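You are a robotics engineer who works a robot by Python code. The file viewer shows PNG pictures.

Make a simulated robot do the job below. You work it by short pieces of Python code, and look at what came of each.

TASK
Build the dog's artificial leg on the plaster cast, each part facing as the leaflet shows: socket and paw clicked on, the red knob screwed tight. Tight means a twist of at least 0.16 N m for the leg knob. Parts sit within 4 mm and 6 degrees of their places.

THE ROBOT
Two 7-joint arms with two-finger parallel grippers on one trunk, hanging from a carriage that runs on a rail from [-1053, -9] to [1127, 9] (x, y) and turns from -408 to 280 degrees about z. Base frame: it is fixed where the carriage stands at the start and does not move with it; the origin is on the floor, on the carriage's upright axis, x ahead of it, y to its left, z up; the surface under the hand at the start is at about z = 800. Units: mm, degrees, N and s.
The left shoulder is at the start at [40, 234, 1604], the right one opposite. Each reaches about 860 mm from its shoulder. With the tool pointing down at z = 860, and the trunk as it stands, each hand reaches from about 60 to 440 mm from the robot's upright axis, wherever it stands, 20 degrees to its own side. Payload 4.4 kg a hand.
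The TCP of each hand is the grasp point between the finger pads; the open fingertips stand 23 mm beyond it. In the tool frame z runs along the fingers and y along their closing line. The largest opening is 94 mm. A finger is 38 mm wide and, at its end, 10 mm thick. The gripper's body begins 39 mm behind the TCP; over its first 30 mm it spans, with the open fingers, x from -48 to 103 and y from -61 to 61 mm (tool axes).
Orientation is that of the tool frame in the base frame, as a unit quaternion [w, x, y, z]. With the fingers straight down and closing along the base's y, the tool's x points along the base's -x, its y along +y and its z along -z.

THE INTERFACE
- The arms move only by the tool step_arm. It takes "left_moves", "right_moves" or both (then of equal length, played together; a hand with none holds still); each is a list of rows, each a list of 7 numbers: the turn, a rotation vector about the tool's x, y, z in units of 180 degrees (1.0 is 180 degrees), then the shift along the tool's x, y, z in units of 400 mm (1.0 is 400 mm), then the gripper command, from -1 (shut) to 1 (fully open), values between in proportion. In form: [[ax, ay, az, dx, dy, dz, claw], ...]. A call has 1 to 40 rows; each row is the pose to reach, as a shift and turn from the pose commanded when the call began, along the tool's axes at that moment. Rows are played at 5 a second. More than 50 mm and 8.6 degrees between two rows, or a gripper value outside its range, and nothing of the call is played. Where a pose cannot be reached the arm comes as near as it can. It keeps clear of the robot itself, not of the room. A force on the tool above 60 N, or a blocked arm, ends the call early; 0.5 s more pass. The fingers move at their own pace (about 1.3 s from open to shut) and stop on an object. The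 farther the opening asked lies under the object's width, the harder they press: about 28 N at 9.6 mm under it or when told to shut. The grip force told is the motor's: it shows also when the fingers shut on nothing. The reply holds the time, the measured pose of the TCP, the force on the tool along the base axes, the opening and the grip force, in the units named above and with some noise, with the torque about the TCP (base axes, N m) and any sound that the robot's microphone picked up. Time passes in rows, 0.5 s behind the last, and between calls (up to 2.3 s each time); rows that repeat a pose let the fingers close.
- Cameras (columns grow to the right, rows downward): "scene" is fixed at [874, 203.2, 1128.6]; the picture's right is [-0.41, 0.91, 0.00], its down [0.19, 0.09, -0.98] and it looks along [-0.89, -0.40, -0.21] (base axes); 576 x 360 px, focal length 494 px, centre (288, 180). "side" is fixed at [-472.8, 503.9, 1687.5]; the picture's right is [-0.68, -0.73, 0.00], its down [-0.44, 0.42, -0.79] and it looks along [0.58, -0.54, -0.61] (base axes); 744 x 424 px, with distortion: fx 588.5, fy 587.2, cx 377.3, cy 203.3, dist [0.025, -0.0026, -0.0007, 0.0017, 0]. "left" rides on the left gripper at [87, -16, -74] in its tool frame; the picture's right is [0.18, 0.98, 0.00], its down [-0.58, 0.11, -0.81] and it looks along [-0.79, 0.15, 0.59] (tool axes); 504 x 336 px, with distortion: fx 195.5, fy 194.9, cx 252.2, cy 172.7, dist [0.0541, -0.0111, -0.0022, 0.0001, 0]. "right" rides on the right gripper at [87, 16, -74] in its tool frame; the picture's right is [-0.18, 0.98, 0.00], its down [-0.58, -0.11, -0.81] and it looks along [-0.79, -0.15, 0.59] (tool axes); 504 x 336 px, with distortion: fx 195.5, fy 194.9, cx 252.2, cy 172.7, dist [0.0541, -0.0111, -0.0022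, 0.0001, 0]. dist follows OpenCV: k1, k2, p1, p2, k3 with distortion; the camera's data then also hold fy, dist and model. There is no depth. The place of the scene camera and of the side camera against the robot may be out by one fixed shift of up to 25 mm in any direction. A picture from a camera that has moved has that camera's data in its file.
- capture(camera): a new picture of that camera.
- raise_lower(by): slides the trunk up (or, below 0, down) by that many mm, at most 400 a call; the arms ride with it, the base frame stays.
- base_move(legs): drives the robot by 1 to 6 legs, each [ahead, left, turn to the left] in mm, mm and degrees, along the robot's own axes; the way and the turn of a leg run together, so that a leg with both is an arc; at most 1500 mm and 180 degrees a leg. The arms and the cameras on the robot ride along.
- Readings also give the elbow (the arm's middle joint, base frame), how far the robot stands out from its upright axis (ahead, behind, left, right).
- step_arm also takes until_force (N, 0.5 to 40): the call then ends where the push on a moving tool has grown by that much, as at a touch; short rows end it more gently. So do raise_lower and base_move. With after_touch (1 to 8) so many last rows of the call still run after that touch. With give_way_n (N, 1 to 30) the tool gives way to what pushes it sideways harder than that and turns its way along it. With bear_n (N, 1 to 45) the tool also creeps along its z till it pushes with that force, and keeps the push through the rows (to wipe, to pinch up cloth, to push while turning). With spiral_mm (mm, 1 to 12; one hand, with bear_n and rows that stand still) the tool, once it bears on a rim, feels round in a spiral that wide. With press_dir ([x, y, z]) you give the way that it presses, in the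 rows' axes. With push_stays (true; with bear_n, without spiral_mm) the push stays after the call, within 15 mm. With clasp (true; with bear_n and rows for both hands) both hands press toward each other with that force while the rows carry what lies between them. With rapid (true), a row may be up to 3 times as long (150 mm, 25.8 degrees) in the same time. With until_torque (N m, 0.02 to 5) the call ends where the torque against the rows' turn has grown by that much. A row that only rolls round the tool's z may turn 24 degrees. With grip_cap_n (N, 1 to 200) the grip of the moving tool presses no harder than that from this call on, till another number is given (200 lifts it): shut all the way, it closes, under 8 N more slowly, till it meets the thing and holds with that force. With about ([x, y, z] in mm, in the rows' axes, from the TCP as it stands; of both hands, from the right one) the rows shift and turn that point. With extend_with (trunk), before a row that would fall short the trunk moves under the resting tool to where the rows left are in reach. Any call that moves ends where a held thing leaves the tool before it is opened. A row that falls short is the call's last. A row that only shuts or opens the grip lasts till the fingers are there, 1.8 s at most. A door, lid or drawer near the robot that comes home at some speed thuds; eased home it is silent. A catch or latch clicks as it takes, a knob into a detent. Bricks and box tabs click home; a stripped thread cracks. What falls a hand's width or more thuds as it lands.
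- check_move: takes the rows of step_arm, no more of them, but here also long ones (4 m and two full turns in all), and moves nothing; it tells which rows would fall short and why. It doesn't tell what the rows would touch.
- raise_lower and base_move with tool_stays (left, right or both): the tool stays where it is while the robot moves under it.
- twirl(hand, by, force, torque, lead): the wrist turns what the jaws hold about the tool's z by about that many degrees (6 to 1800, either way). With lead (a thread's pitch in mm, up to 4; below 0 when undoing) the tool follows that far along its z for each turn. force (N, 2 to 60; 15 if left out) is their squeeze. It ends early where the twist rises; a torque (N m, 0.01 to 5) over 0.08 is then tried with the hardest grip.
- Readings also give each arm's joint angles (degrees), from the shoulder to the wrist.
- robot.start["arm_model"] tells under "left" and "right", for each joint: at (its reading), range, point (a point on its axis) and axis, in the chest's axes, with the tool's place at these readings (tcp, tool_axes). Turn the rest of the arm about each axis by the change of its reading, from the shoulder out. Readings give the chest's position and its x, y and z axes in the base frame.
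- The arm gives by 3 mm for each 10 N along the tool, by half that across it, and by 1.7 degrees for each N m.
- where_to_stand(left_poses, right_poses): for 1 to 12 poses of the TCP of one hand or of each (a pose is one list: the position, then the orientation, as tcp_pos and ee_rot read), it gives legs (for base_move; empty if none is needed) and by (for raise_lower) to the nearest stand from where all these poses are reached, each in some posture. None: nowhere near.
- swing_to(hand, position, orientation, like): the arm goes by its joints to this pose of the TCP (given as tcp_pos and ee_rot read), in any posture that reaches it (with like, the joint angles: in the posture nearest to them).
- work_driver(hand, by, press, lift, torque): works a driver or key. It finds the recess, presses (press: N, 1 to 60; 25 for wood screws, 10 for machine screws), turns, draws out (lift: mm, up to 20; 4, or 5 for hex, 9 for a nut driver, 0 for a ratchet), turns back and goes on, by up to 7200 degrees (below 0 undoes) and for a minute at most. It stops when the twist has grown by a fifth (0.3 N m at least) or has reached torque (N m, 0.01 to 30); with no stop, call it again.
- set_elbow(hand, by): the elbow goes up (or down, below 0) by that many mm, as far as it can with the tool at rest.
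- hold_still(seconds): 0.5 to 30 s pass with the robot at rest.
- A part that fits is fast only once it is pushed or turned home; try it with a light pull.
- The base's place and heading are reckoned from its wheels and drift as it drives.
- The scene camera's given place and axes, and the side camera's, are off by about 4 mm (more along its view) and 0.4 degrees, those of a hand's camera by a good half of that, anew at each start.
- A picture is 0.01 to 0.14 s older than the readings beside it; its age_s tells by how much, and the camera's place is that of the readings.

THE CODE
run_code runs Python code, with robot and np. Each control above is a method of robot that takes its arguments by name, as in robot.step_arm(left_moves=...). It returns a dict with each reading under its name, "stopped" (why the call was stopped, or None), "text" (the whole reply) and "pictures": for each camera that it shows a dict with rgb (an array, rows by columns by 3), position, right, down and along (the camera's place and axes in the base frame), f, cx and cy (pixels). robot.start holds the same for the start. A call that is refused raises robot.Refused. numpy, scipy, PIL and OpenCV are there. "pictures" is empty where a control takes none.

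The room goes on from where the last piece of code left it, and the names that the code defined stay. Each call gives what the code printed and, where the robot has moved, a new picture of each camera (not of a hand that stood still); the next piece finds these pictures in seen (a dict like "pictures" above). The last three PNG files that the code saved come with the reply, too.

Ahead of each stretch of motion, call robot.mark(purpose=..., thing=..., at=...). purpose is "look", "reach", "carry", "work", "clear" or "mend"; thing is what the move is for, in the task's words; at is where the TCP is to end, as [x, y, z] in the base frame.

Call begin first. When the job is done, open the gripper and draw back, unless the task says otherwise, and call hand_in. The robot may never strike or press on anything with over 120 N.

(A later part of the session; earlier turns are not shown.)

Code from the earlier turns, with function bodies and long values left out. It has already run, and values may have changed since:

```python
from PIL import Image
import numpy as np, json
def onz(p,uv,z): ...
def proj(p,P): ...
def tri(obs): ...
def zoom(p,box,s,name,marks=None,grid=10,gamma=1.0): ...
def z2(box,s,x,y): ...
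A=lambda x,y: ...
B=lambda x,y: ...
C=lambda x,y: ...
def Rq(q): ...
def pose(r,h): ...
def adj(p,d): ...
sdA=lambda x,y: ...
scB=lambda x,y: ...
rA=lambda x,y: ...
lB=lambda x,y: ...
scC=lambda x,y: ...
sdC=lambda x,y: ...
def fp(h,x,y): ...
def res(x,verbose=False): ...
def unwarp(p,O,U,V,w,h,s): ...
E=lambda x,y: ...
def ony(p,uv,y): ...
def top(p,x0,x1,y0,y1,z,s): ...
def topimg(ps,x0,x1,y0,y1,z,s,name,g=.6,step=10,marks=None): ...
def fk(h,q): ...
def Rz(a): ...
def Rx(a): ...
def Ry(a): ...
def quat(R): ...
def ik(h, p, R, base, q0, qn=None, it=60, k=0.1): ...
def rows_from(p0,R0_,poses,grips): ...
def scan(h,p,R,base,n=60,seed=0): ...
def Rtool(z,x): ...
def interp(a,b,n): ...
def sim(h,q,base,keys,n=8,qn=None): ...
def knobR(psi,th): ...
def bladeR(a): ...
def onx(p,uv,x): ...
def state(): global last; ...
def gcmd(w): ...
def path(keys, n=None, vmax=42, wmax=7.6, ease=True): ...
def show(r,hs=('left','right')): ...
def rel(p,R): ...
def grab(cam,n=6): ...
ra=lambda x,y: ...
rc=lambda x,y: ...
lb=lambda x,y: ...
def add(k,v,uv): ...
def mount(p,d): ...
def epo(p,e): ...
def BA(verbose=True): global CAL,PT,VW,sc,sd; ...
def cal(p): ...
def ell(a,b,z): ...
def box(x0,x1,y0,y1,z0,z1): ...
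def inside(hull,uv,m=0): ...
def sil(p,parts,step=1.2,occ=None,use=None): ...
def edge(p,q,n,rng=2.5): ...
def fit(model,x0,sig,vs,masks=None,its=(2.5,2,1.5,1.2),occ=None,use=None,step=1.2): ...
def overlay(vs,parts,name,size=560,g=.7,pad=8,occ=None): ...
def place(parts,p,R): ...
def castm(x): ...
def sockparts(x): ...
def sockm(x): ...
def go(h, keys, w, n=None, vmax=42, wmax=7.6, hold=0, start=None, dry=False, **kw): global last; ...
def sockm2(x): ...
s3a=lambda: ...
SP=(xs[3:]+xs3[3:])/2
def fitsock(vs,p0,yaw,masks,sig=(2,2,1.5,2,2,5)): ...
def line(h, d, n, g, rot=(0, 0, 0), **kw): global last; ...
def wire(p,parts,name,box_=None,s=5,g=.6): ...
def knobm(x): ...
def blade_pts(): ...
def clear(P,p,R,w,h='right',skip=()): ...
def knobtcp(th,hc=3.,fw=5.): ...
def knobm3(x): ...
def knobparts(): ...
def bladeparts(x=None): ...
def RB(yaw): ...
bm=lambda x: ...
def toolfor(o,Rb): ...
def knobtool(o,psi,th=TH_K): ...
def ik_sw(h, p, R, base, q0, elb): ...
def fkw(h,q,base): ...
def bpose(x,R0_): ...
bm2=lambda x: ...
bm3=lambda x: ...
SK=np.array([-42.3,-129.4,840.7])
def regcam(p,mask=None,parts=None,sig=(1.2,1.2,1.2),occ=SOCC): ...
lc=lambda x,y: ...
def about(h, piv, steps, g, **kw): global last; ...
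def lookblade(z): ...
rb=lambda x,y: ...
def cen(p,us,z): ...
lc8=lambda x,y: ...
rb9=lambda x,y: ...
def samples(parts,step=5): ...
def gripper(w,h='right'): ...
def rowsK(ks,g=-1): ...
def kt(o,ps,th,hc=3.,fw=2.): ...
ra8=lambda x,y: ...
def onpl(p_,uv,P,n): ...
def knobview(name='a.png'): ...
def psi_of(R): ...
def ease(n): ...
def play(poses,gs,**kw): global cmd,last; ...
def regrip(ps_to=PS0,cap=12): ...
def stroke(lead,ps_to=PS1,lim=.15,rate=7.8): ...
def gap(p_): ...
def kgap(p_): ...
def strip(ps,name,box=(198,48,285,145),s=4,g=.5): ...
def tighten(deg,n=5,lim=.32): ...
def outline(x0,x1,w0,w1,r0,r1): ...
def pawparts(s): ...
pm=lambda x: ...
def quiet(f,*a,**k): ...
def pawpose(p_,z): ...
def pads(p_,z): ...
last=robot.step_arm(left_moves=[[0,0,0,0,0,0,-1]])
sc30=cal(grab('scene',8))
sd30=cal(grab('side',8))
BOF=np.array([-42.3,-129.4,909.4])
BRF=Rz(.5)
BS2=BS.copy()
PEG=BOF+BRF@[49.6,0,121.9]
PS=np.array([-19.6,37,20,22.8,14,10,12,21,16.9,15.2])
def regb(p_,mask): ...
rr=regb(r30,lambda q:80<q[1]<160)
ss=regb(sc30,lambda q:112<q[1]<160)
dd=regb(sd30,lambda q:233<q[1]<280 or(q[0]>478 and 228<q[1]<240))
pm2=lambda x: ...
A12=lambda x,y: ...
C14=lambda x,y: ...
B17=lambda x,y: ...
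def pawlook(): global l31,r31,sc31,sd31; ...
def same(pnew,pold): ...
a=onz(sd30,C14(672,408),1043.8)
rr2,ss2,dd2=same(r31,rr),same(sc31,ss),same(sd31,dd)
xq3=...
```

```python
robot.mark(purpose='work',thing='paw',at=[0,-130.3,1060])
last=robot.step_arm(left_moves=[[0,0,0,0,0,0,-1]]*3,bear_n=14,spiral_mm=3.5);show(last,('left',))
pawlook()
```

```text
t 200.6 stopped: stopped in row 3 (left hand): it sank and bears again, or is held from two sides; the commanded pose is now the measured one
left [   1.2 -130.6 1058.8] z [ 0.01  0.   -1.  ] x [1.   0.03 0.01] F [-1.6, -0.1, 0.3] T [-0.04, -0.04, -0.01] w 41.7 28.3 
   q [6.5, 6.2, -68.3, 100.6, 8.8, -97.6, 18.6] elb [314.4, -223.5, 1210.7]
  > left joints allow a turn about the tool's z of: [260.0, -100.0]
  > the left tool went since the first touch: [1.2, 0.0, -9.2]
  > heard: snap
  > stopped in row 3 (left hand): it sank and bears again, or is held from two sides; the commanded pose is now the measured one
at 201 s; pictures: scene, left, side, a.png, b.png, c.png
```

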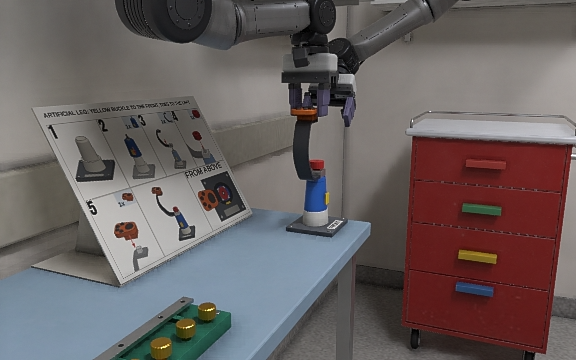

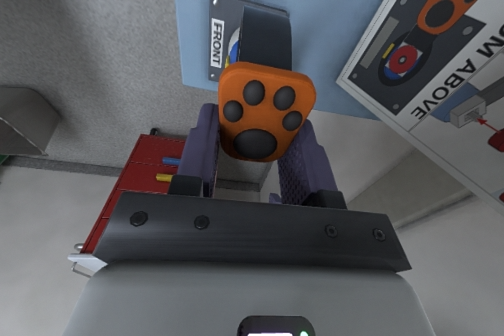

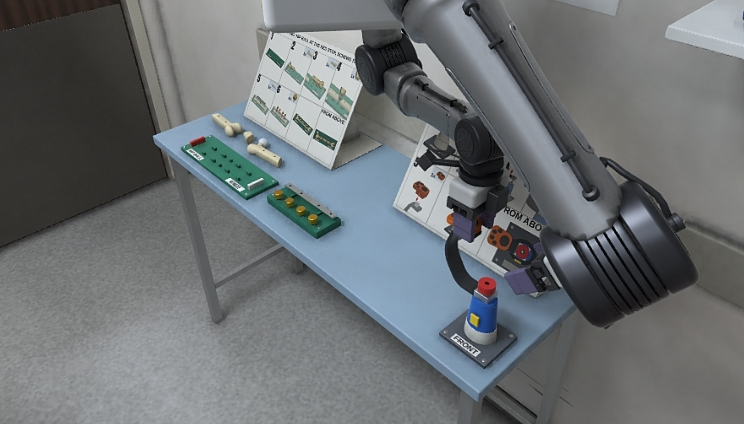

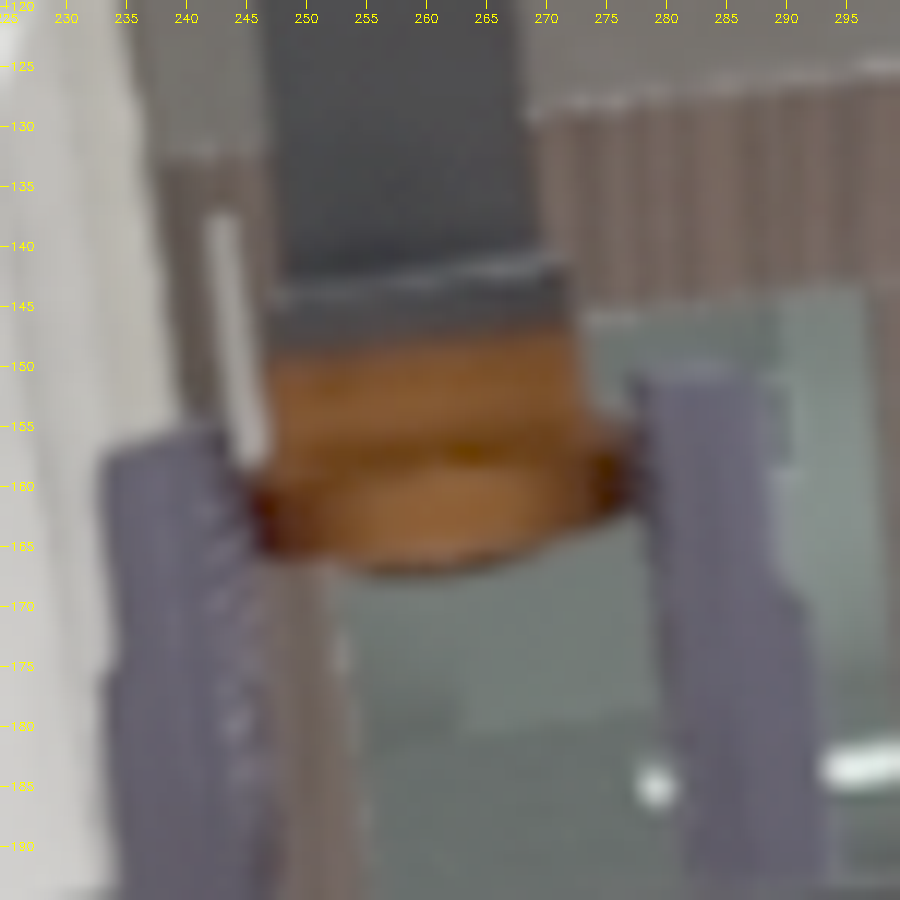

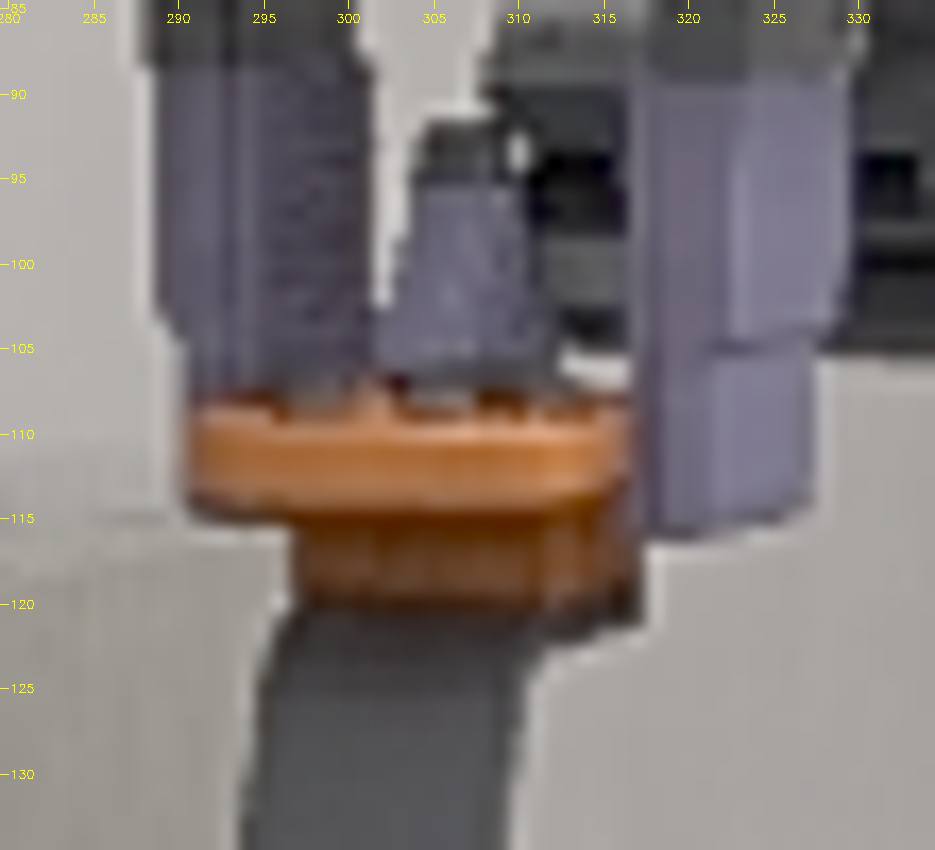

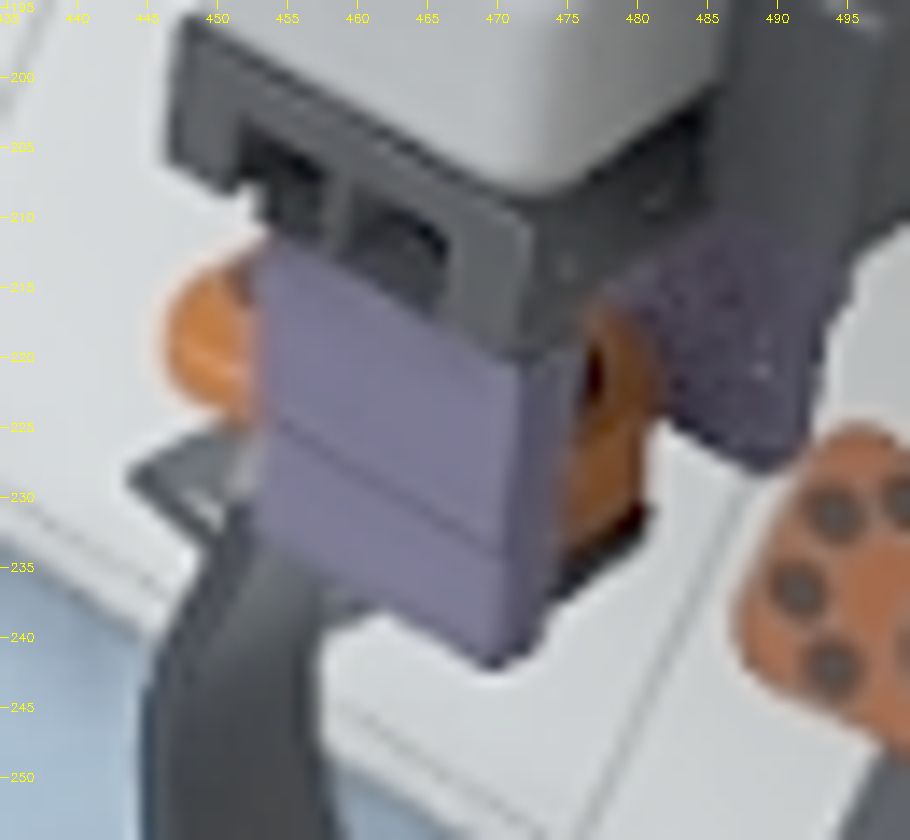

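```python
robot.mark(purpose='work',thing='paw',at=[1.2,-130.6,1059])
line('left',[0,0,2.0],2,-1)
rp=cal(grab('right',4));zoom(rp,(225,120,300,195),8,'a.png',gamma=.5,grid=5)
```

```text
t 201.2 stopped: None
left [   1.2 -131.  1058.9] z [ 0.01  0.01 -1.  ] x [1.   0.03 0.01] F [-2.8, 0.5, -3.9] T [0.03, -0.06, -0.05] w 41.7 27.6 
   q [6.5, 6.2, -68.2, 100.6, 8.9, -97.6, 18.5] elb [314.2, -223.0, 1211.6]
  > left joints allow a turn about the tool's z of: [260.0, -100.0]
at 201 s; pictures: scene, side, a.png
```

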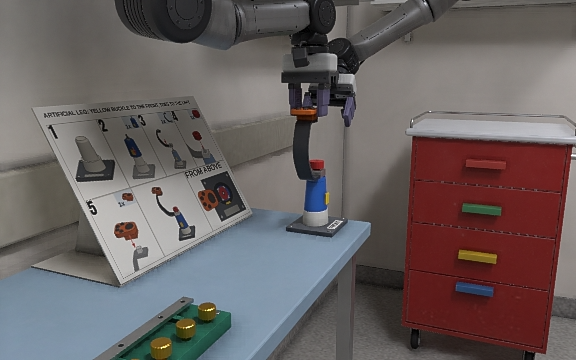

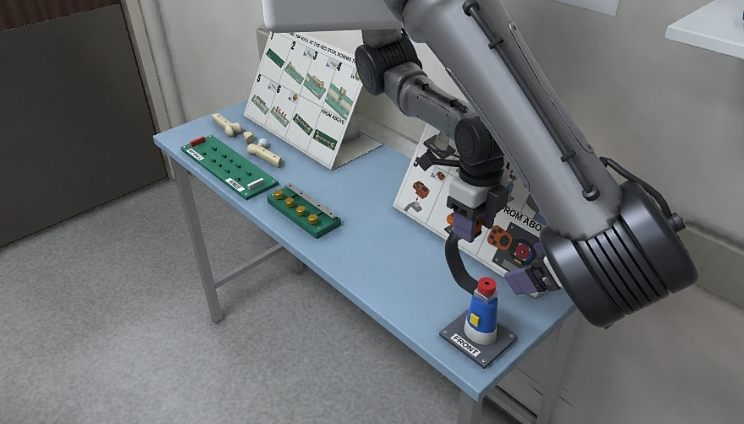

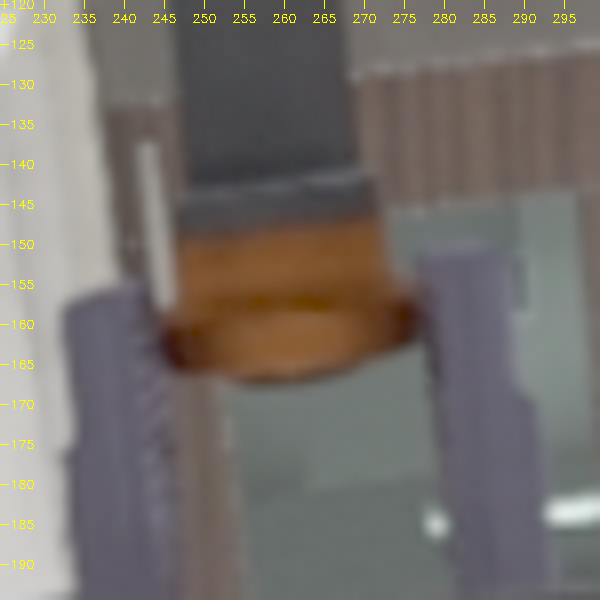

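```python
p,R=pose(last,'left')
robot.mark(purpose='clear',thing='paw',at=[150,-135,1115])
last=robot.step_arm(left_moves=[[0,0,0,0,0,1.5/400,-1],[0,0,0,0,0,1.5/400,gcmd(72)]]);show(last,('left',))
pL,RL=pose(last,'left');pR,RR=pose(last,'right')
gl=path([(pL,RL),(pL+[12,0,42],RL),(np.array([150,-135,1115.]),RL)],vmax=28);n=len(gl)
gr=path([(pR,RR),(pR+[-50,0,25],RR)],n=n)
rowsL=rows_from(pL,RL,gl,[1]*n);rowsR=rows_from(pR,RR,gr,[1]*n)
c=robot.check_move(left_moves=rowsL,right_moves=rowsR)['text'];print(c)
if 'every row' in c:
    last=robot.step_arm(left_moves=rowsL,right_moves=rowsR);show(last)
lF=cal(grab('left',4));rF=cal(grab('right',4));scF=cal(grab('scene',8));sdF=cal(grab('side',8))
final=place(sockparts(SP),SK,Rz(.5))+place(bladeparts(BS2),BOF,BRF)+place(knobparts(),[-42.3,-129.4,923.5],np.eye(3))+place(pawparts(PS),PEG,BRF)
overlay([scF,sdF],final,'a.png',size=700,g=.7)
zoom(sdF,(425,200,530,375),6,'b.png',gamma=.7,grid=0)
Image.fromarray(np.hstack([np.array(Image.fromarray((255*(q['rgb']/255.)**.65).astype(np.uint8)).crop((170,0,340,200)).resize((680,800),Image.BICUBIC)) for q in(lF,rF)])).save('c.png')
```

```text
t 202.3 stopped: None
left [   1.8 -130.7 1059.4] z [ 0.01  0.01 -1.  ] x [1.   0.02 0.01] F [0.1, 0.2, 0.8] T [-0.02, 0.0, 0.02] w 71.7 0.1 
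   q [6.4, 6.3, -68.3, 100.7, 8.9, -97.6, 18.5] elb [313.9, -222.1, 1209.8]
  > left joints allow a turn about the tool's z of: [260.0, -100.0]
every row is in reach
t 204.6 stopped: None
left [ 150.8 -134.7 1117.7] z [ 0.01  0.01 -1.  ] x [1.   0.02 0.01] F [1.0, -0.5, -0.2] T [0.02, 0.02, -0.02] w 93.8 0.1 
   q [-4.1, 25.8, -69.4, 129.2, 5.6, -103.8, 22.0] elb [456.2, -247.3, 1231.0]
right [-173.5 -136.9 1058.4] z [ 0.71  0.06 -0.7 ] x [-0.7  -0.07 -0.71] F [0.2, -0.2, -0.2] T [0.02, 0.03, 0.0] w 93.9 0.1 
   q [38.4, 44.5, -85.3, 87.6, 103.4, -61.8, -108.1] elb [-331.3, 120.0, 1358.7]
  > left joints allow a turn about the tool's z of: [270.0, -150.0]
  > right joints allow a turn about the tool's z of: [310.0, -60.0]
at 205 s; pictures: scene, right, left, side, a.png, b.png, c.png
```

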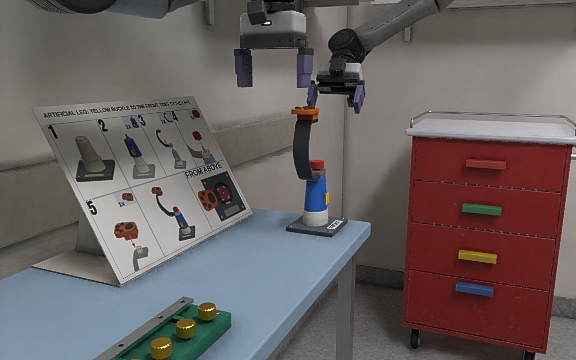

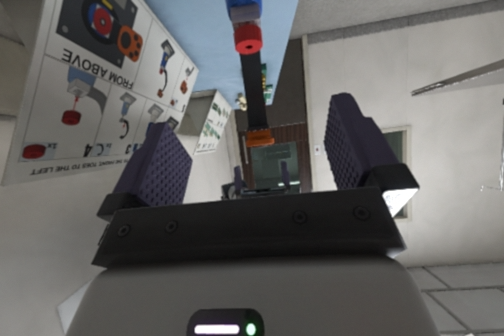

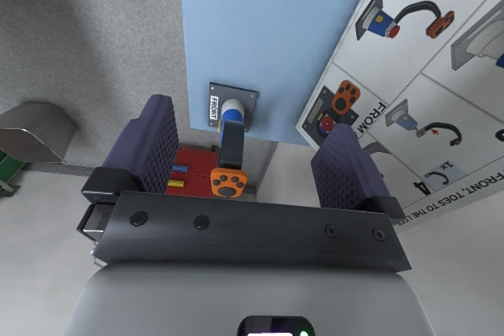

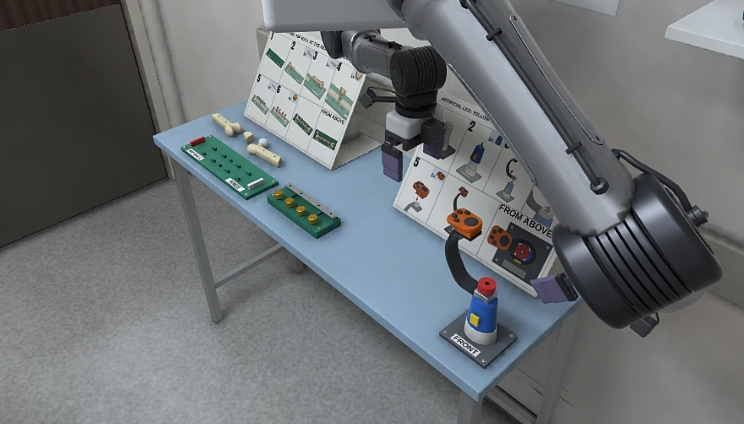

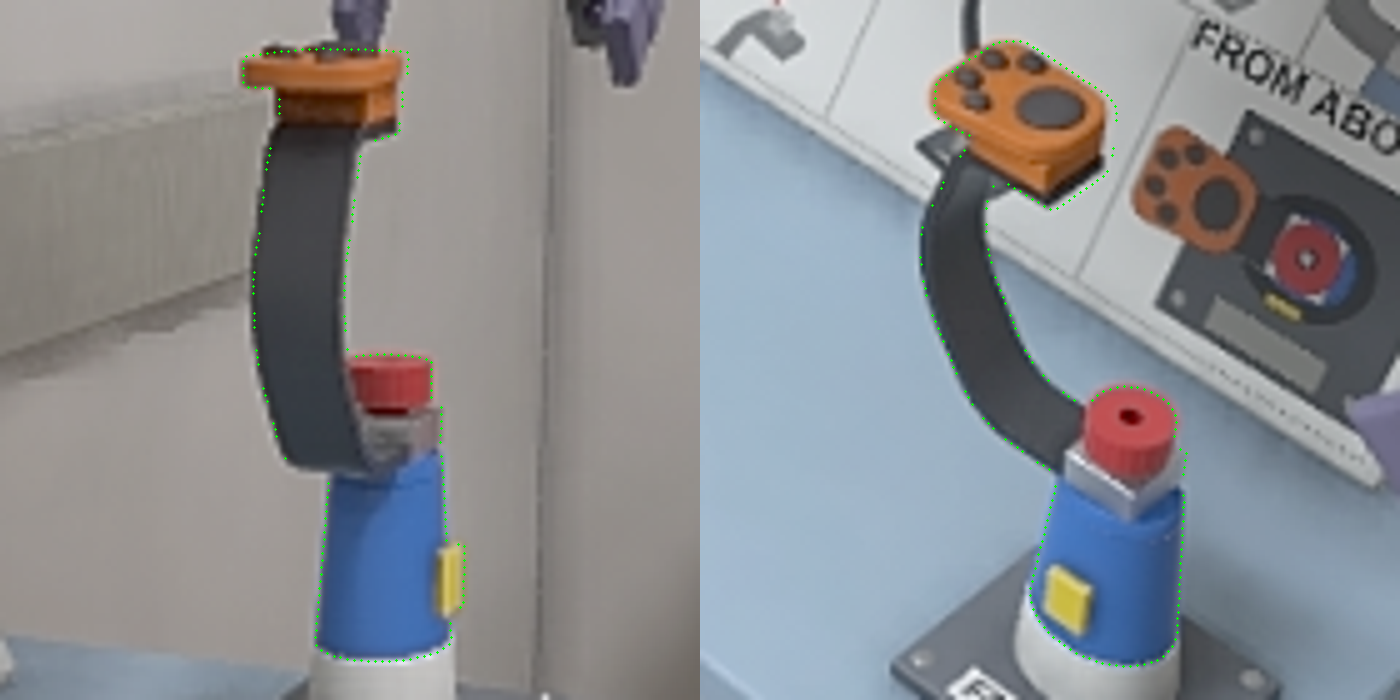

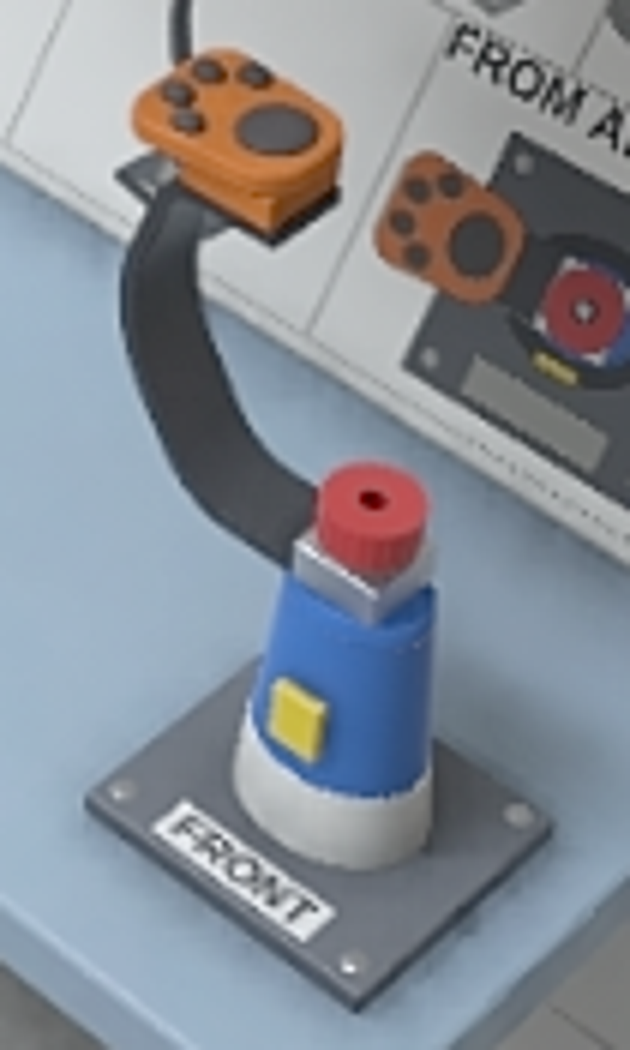

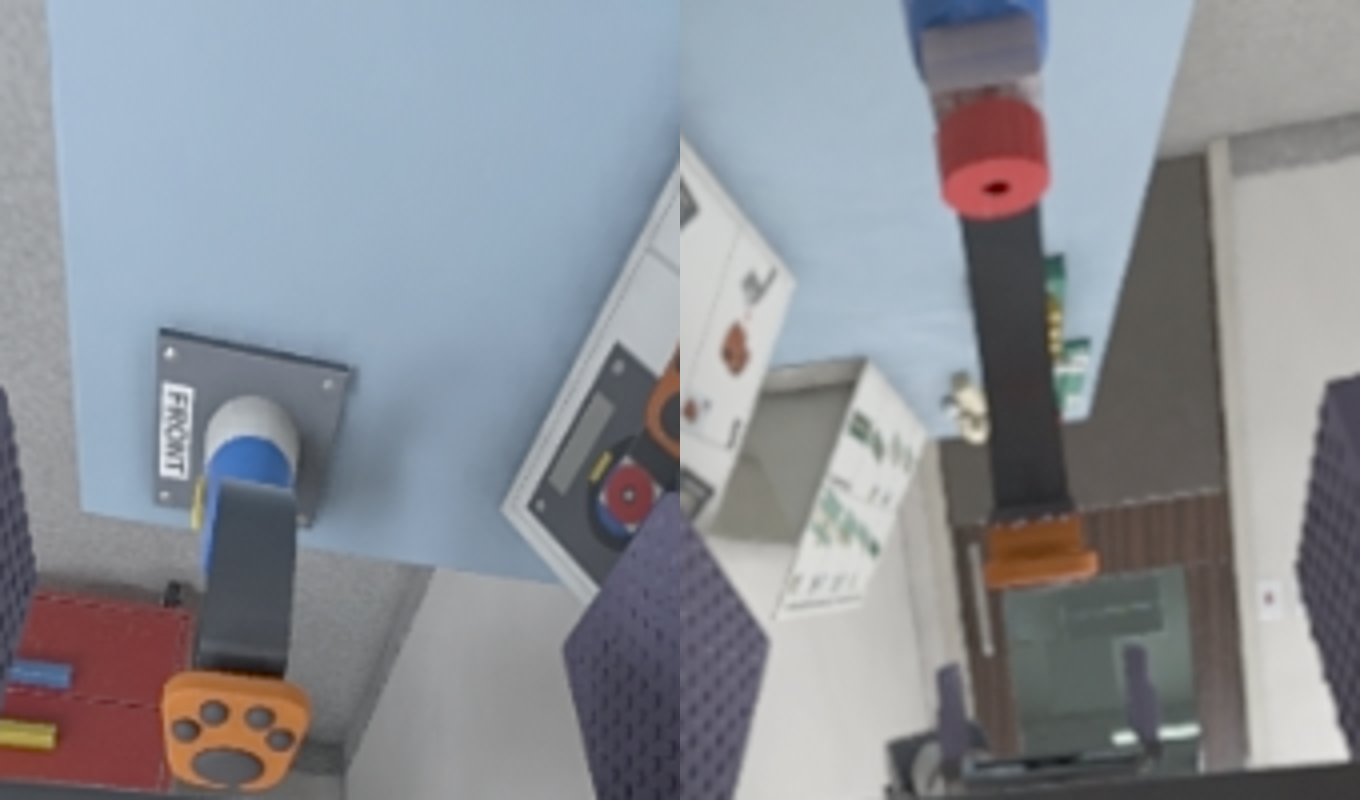

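Request:
hand_in()

```text
Handed in.
```

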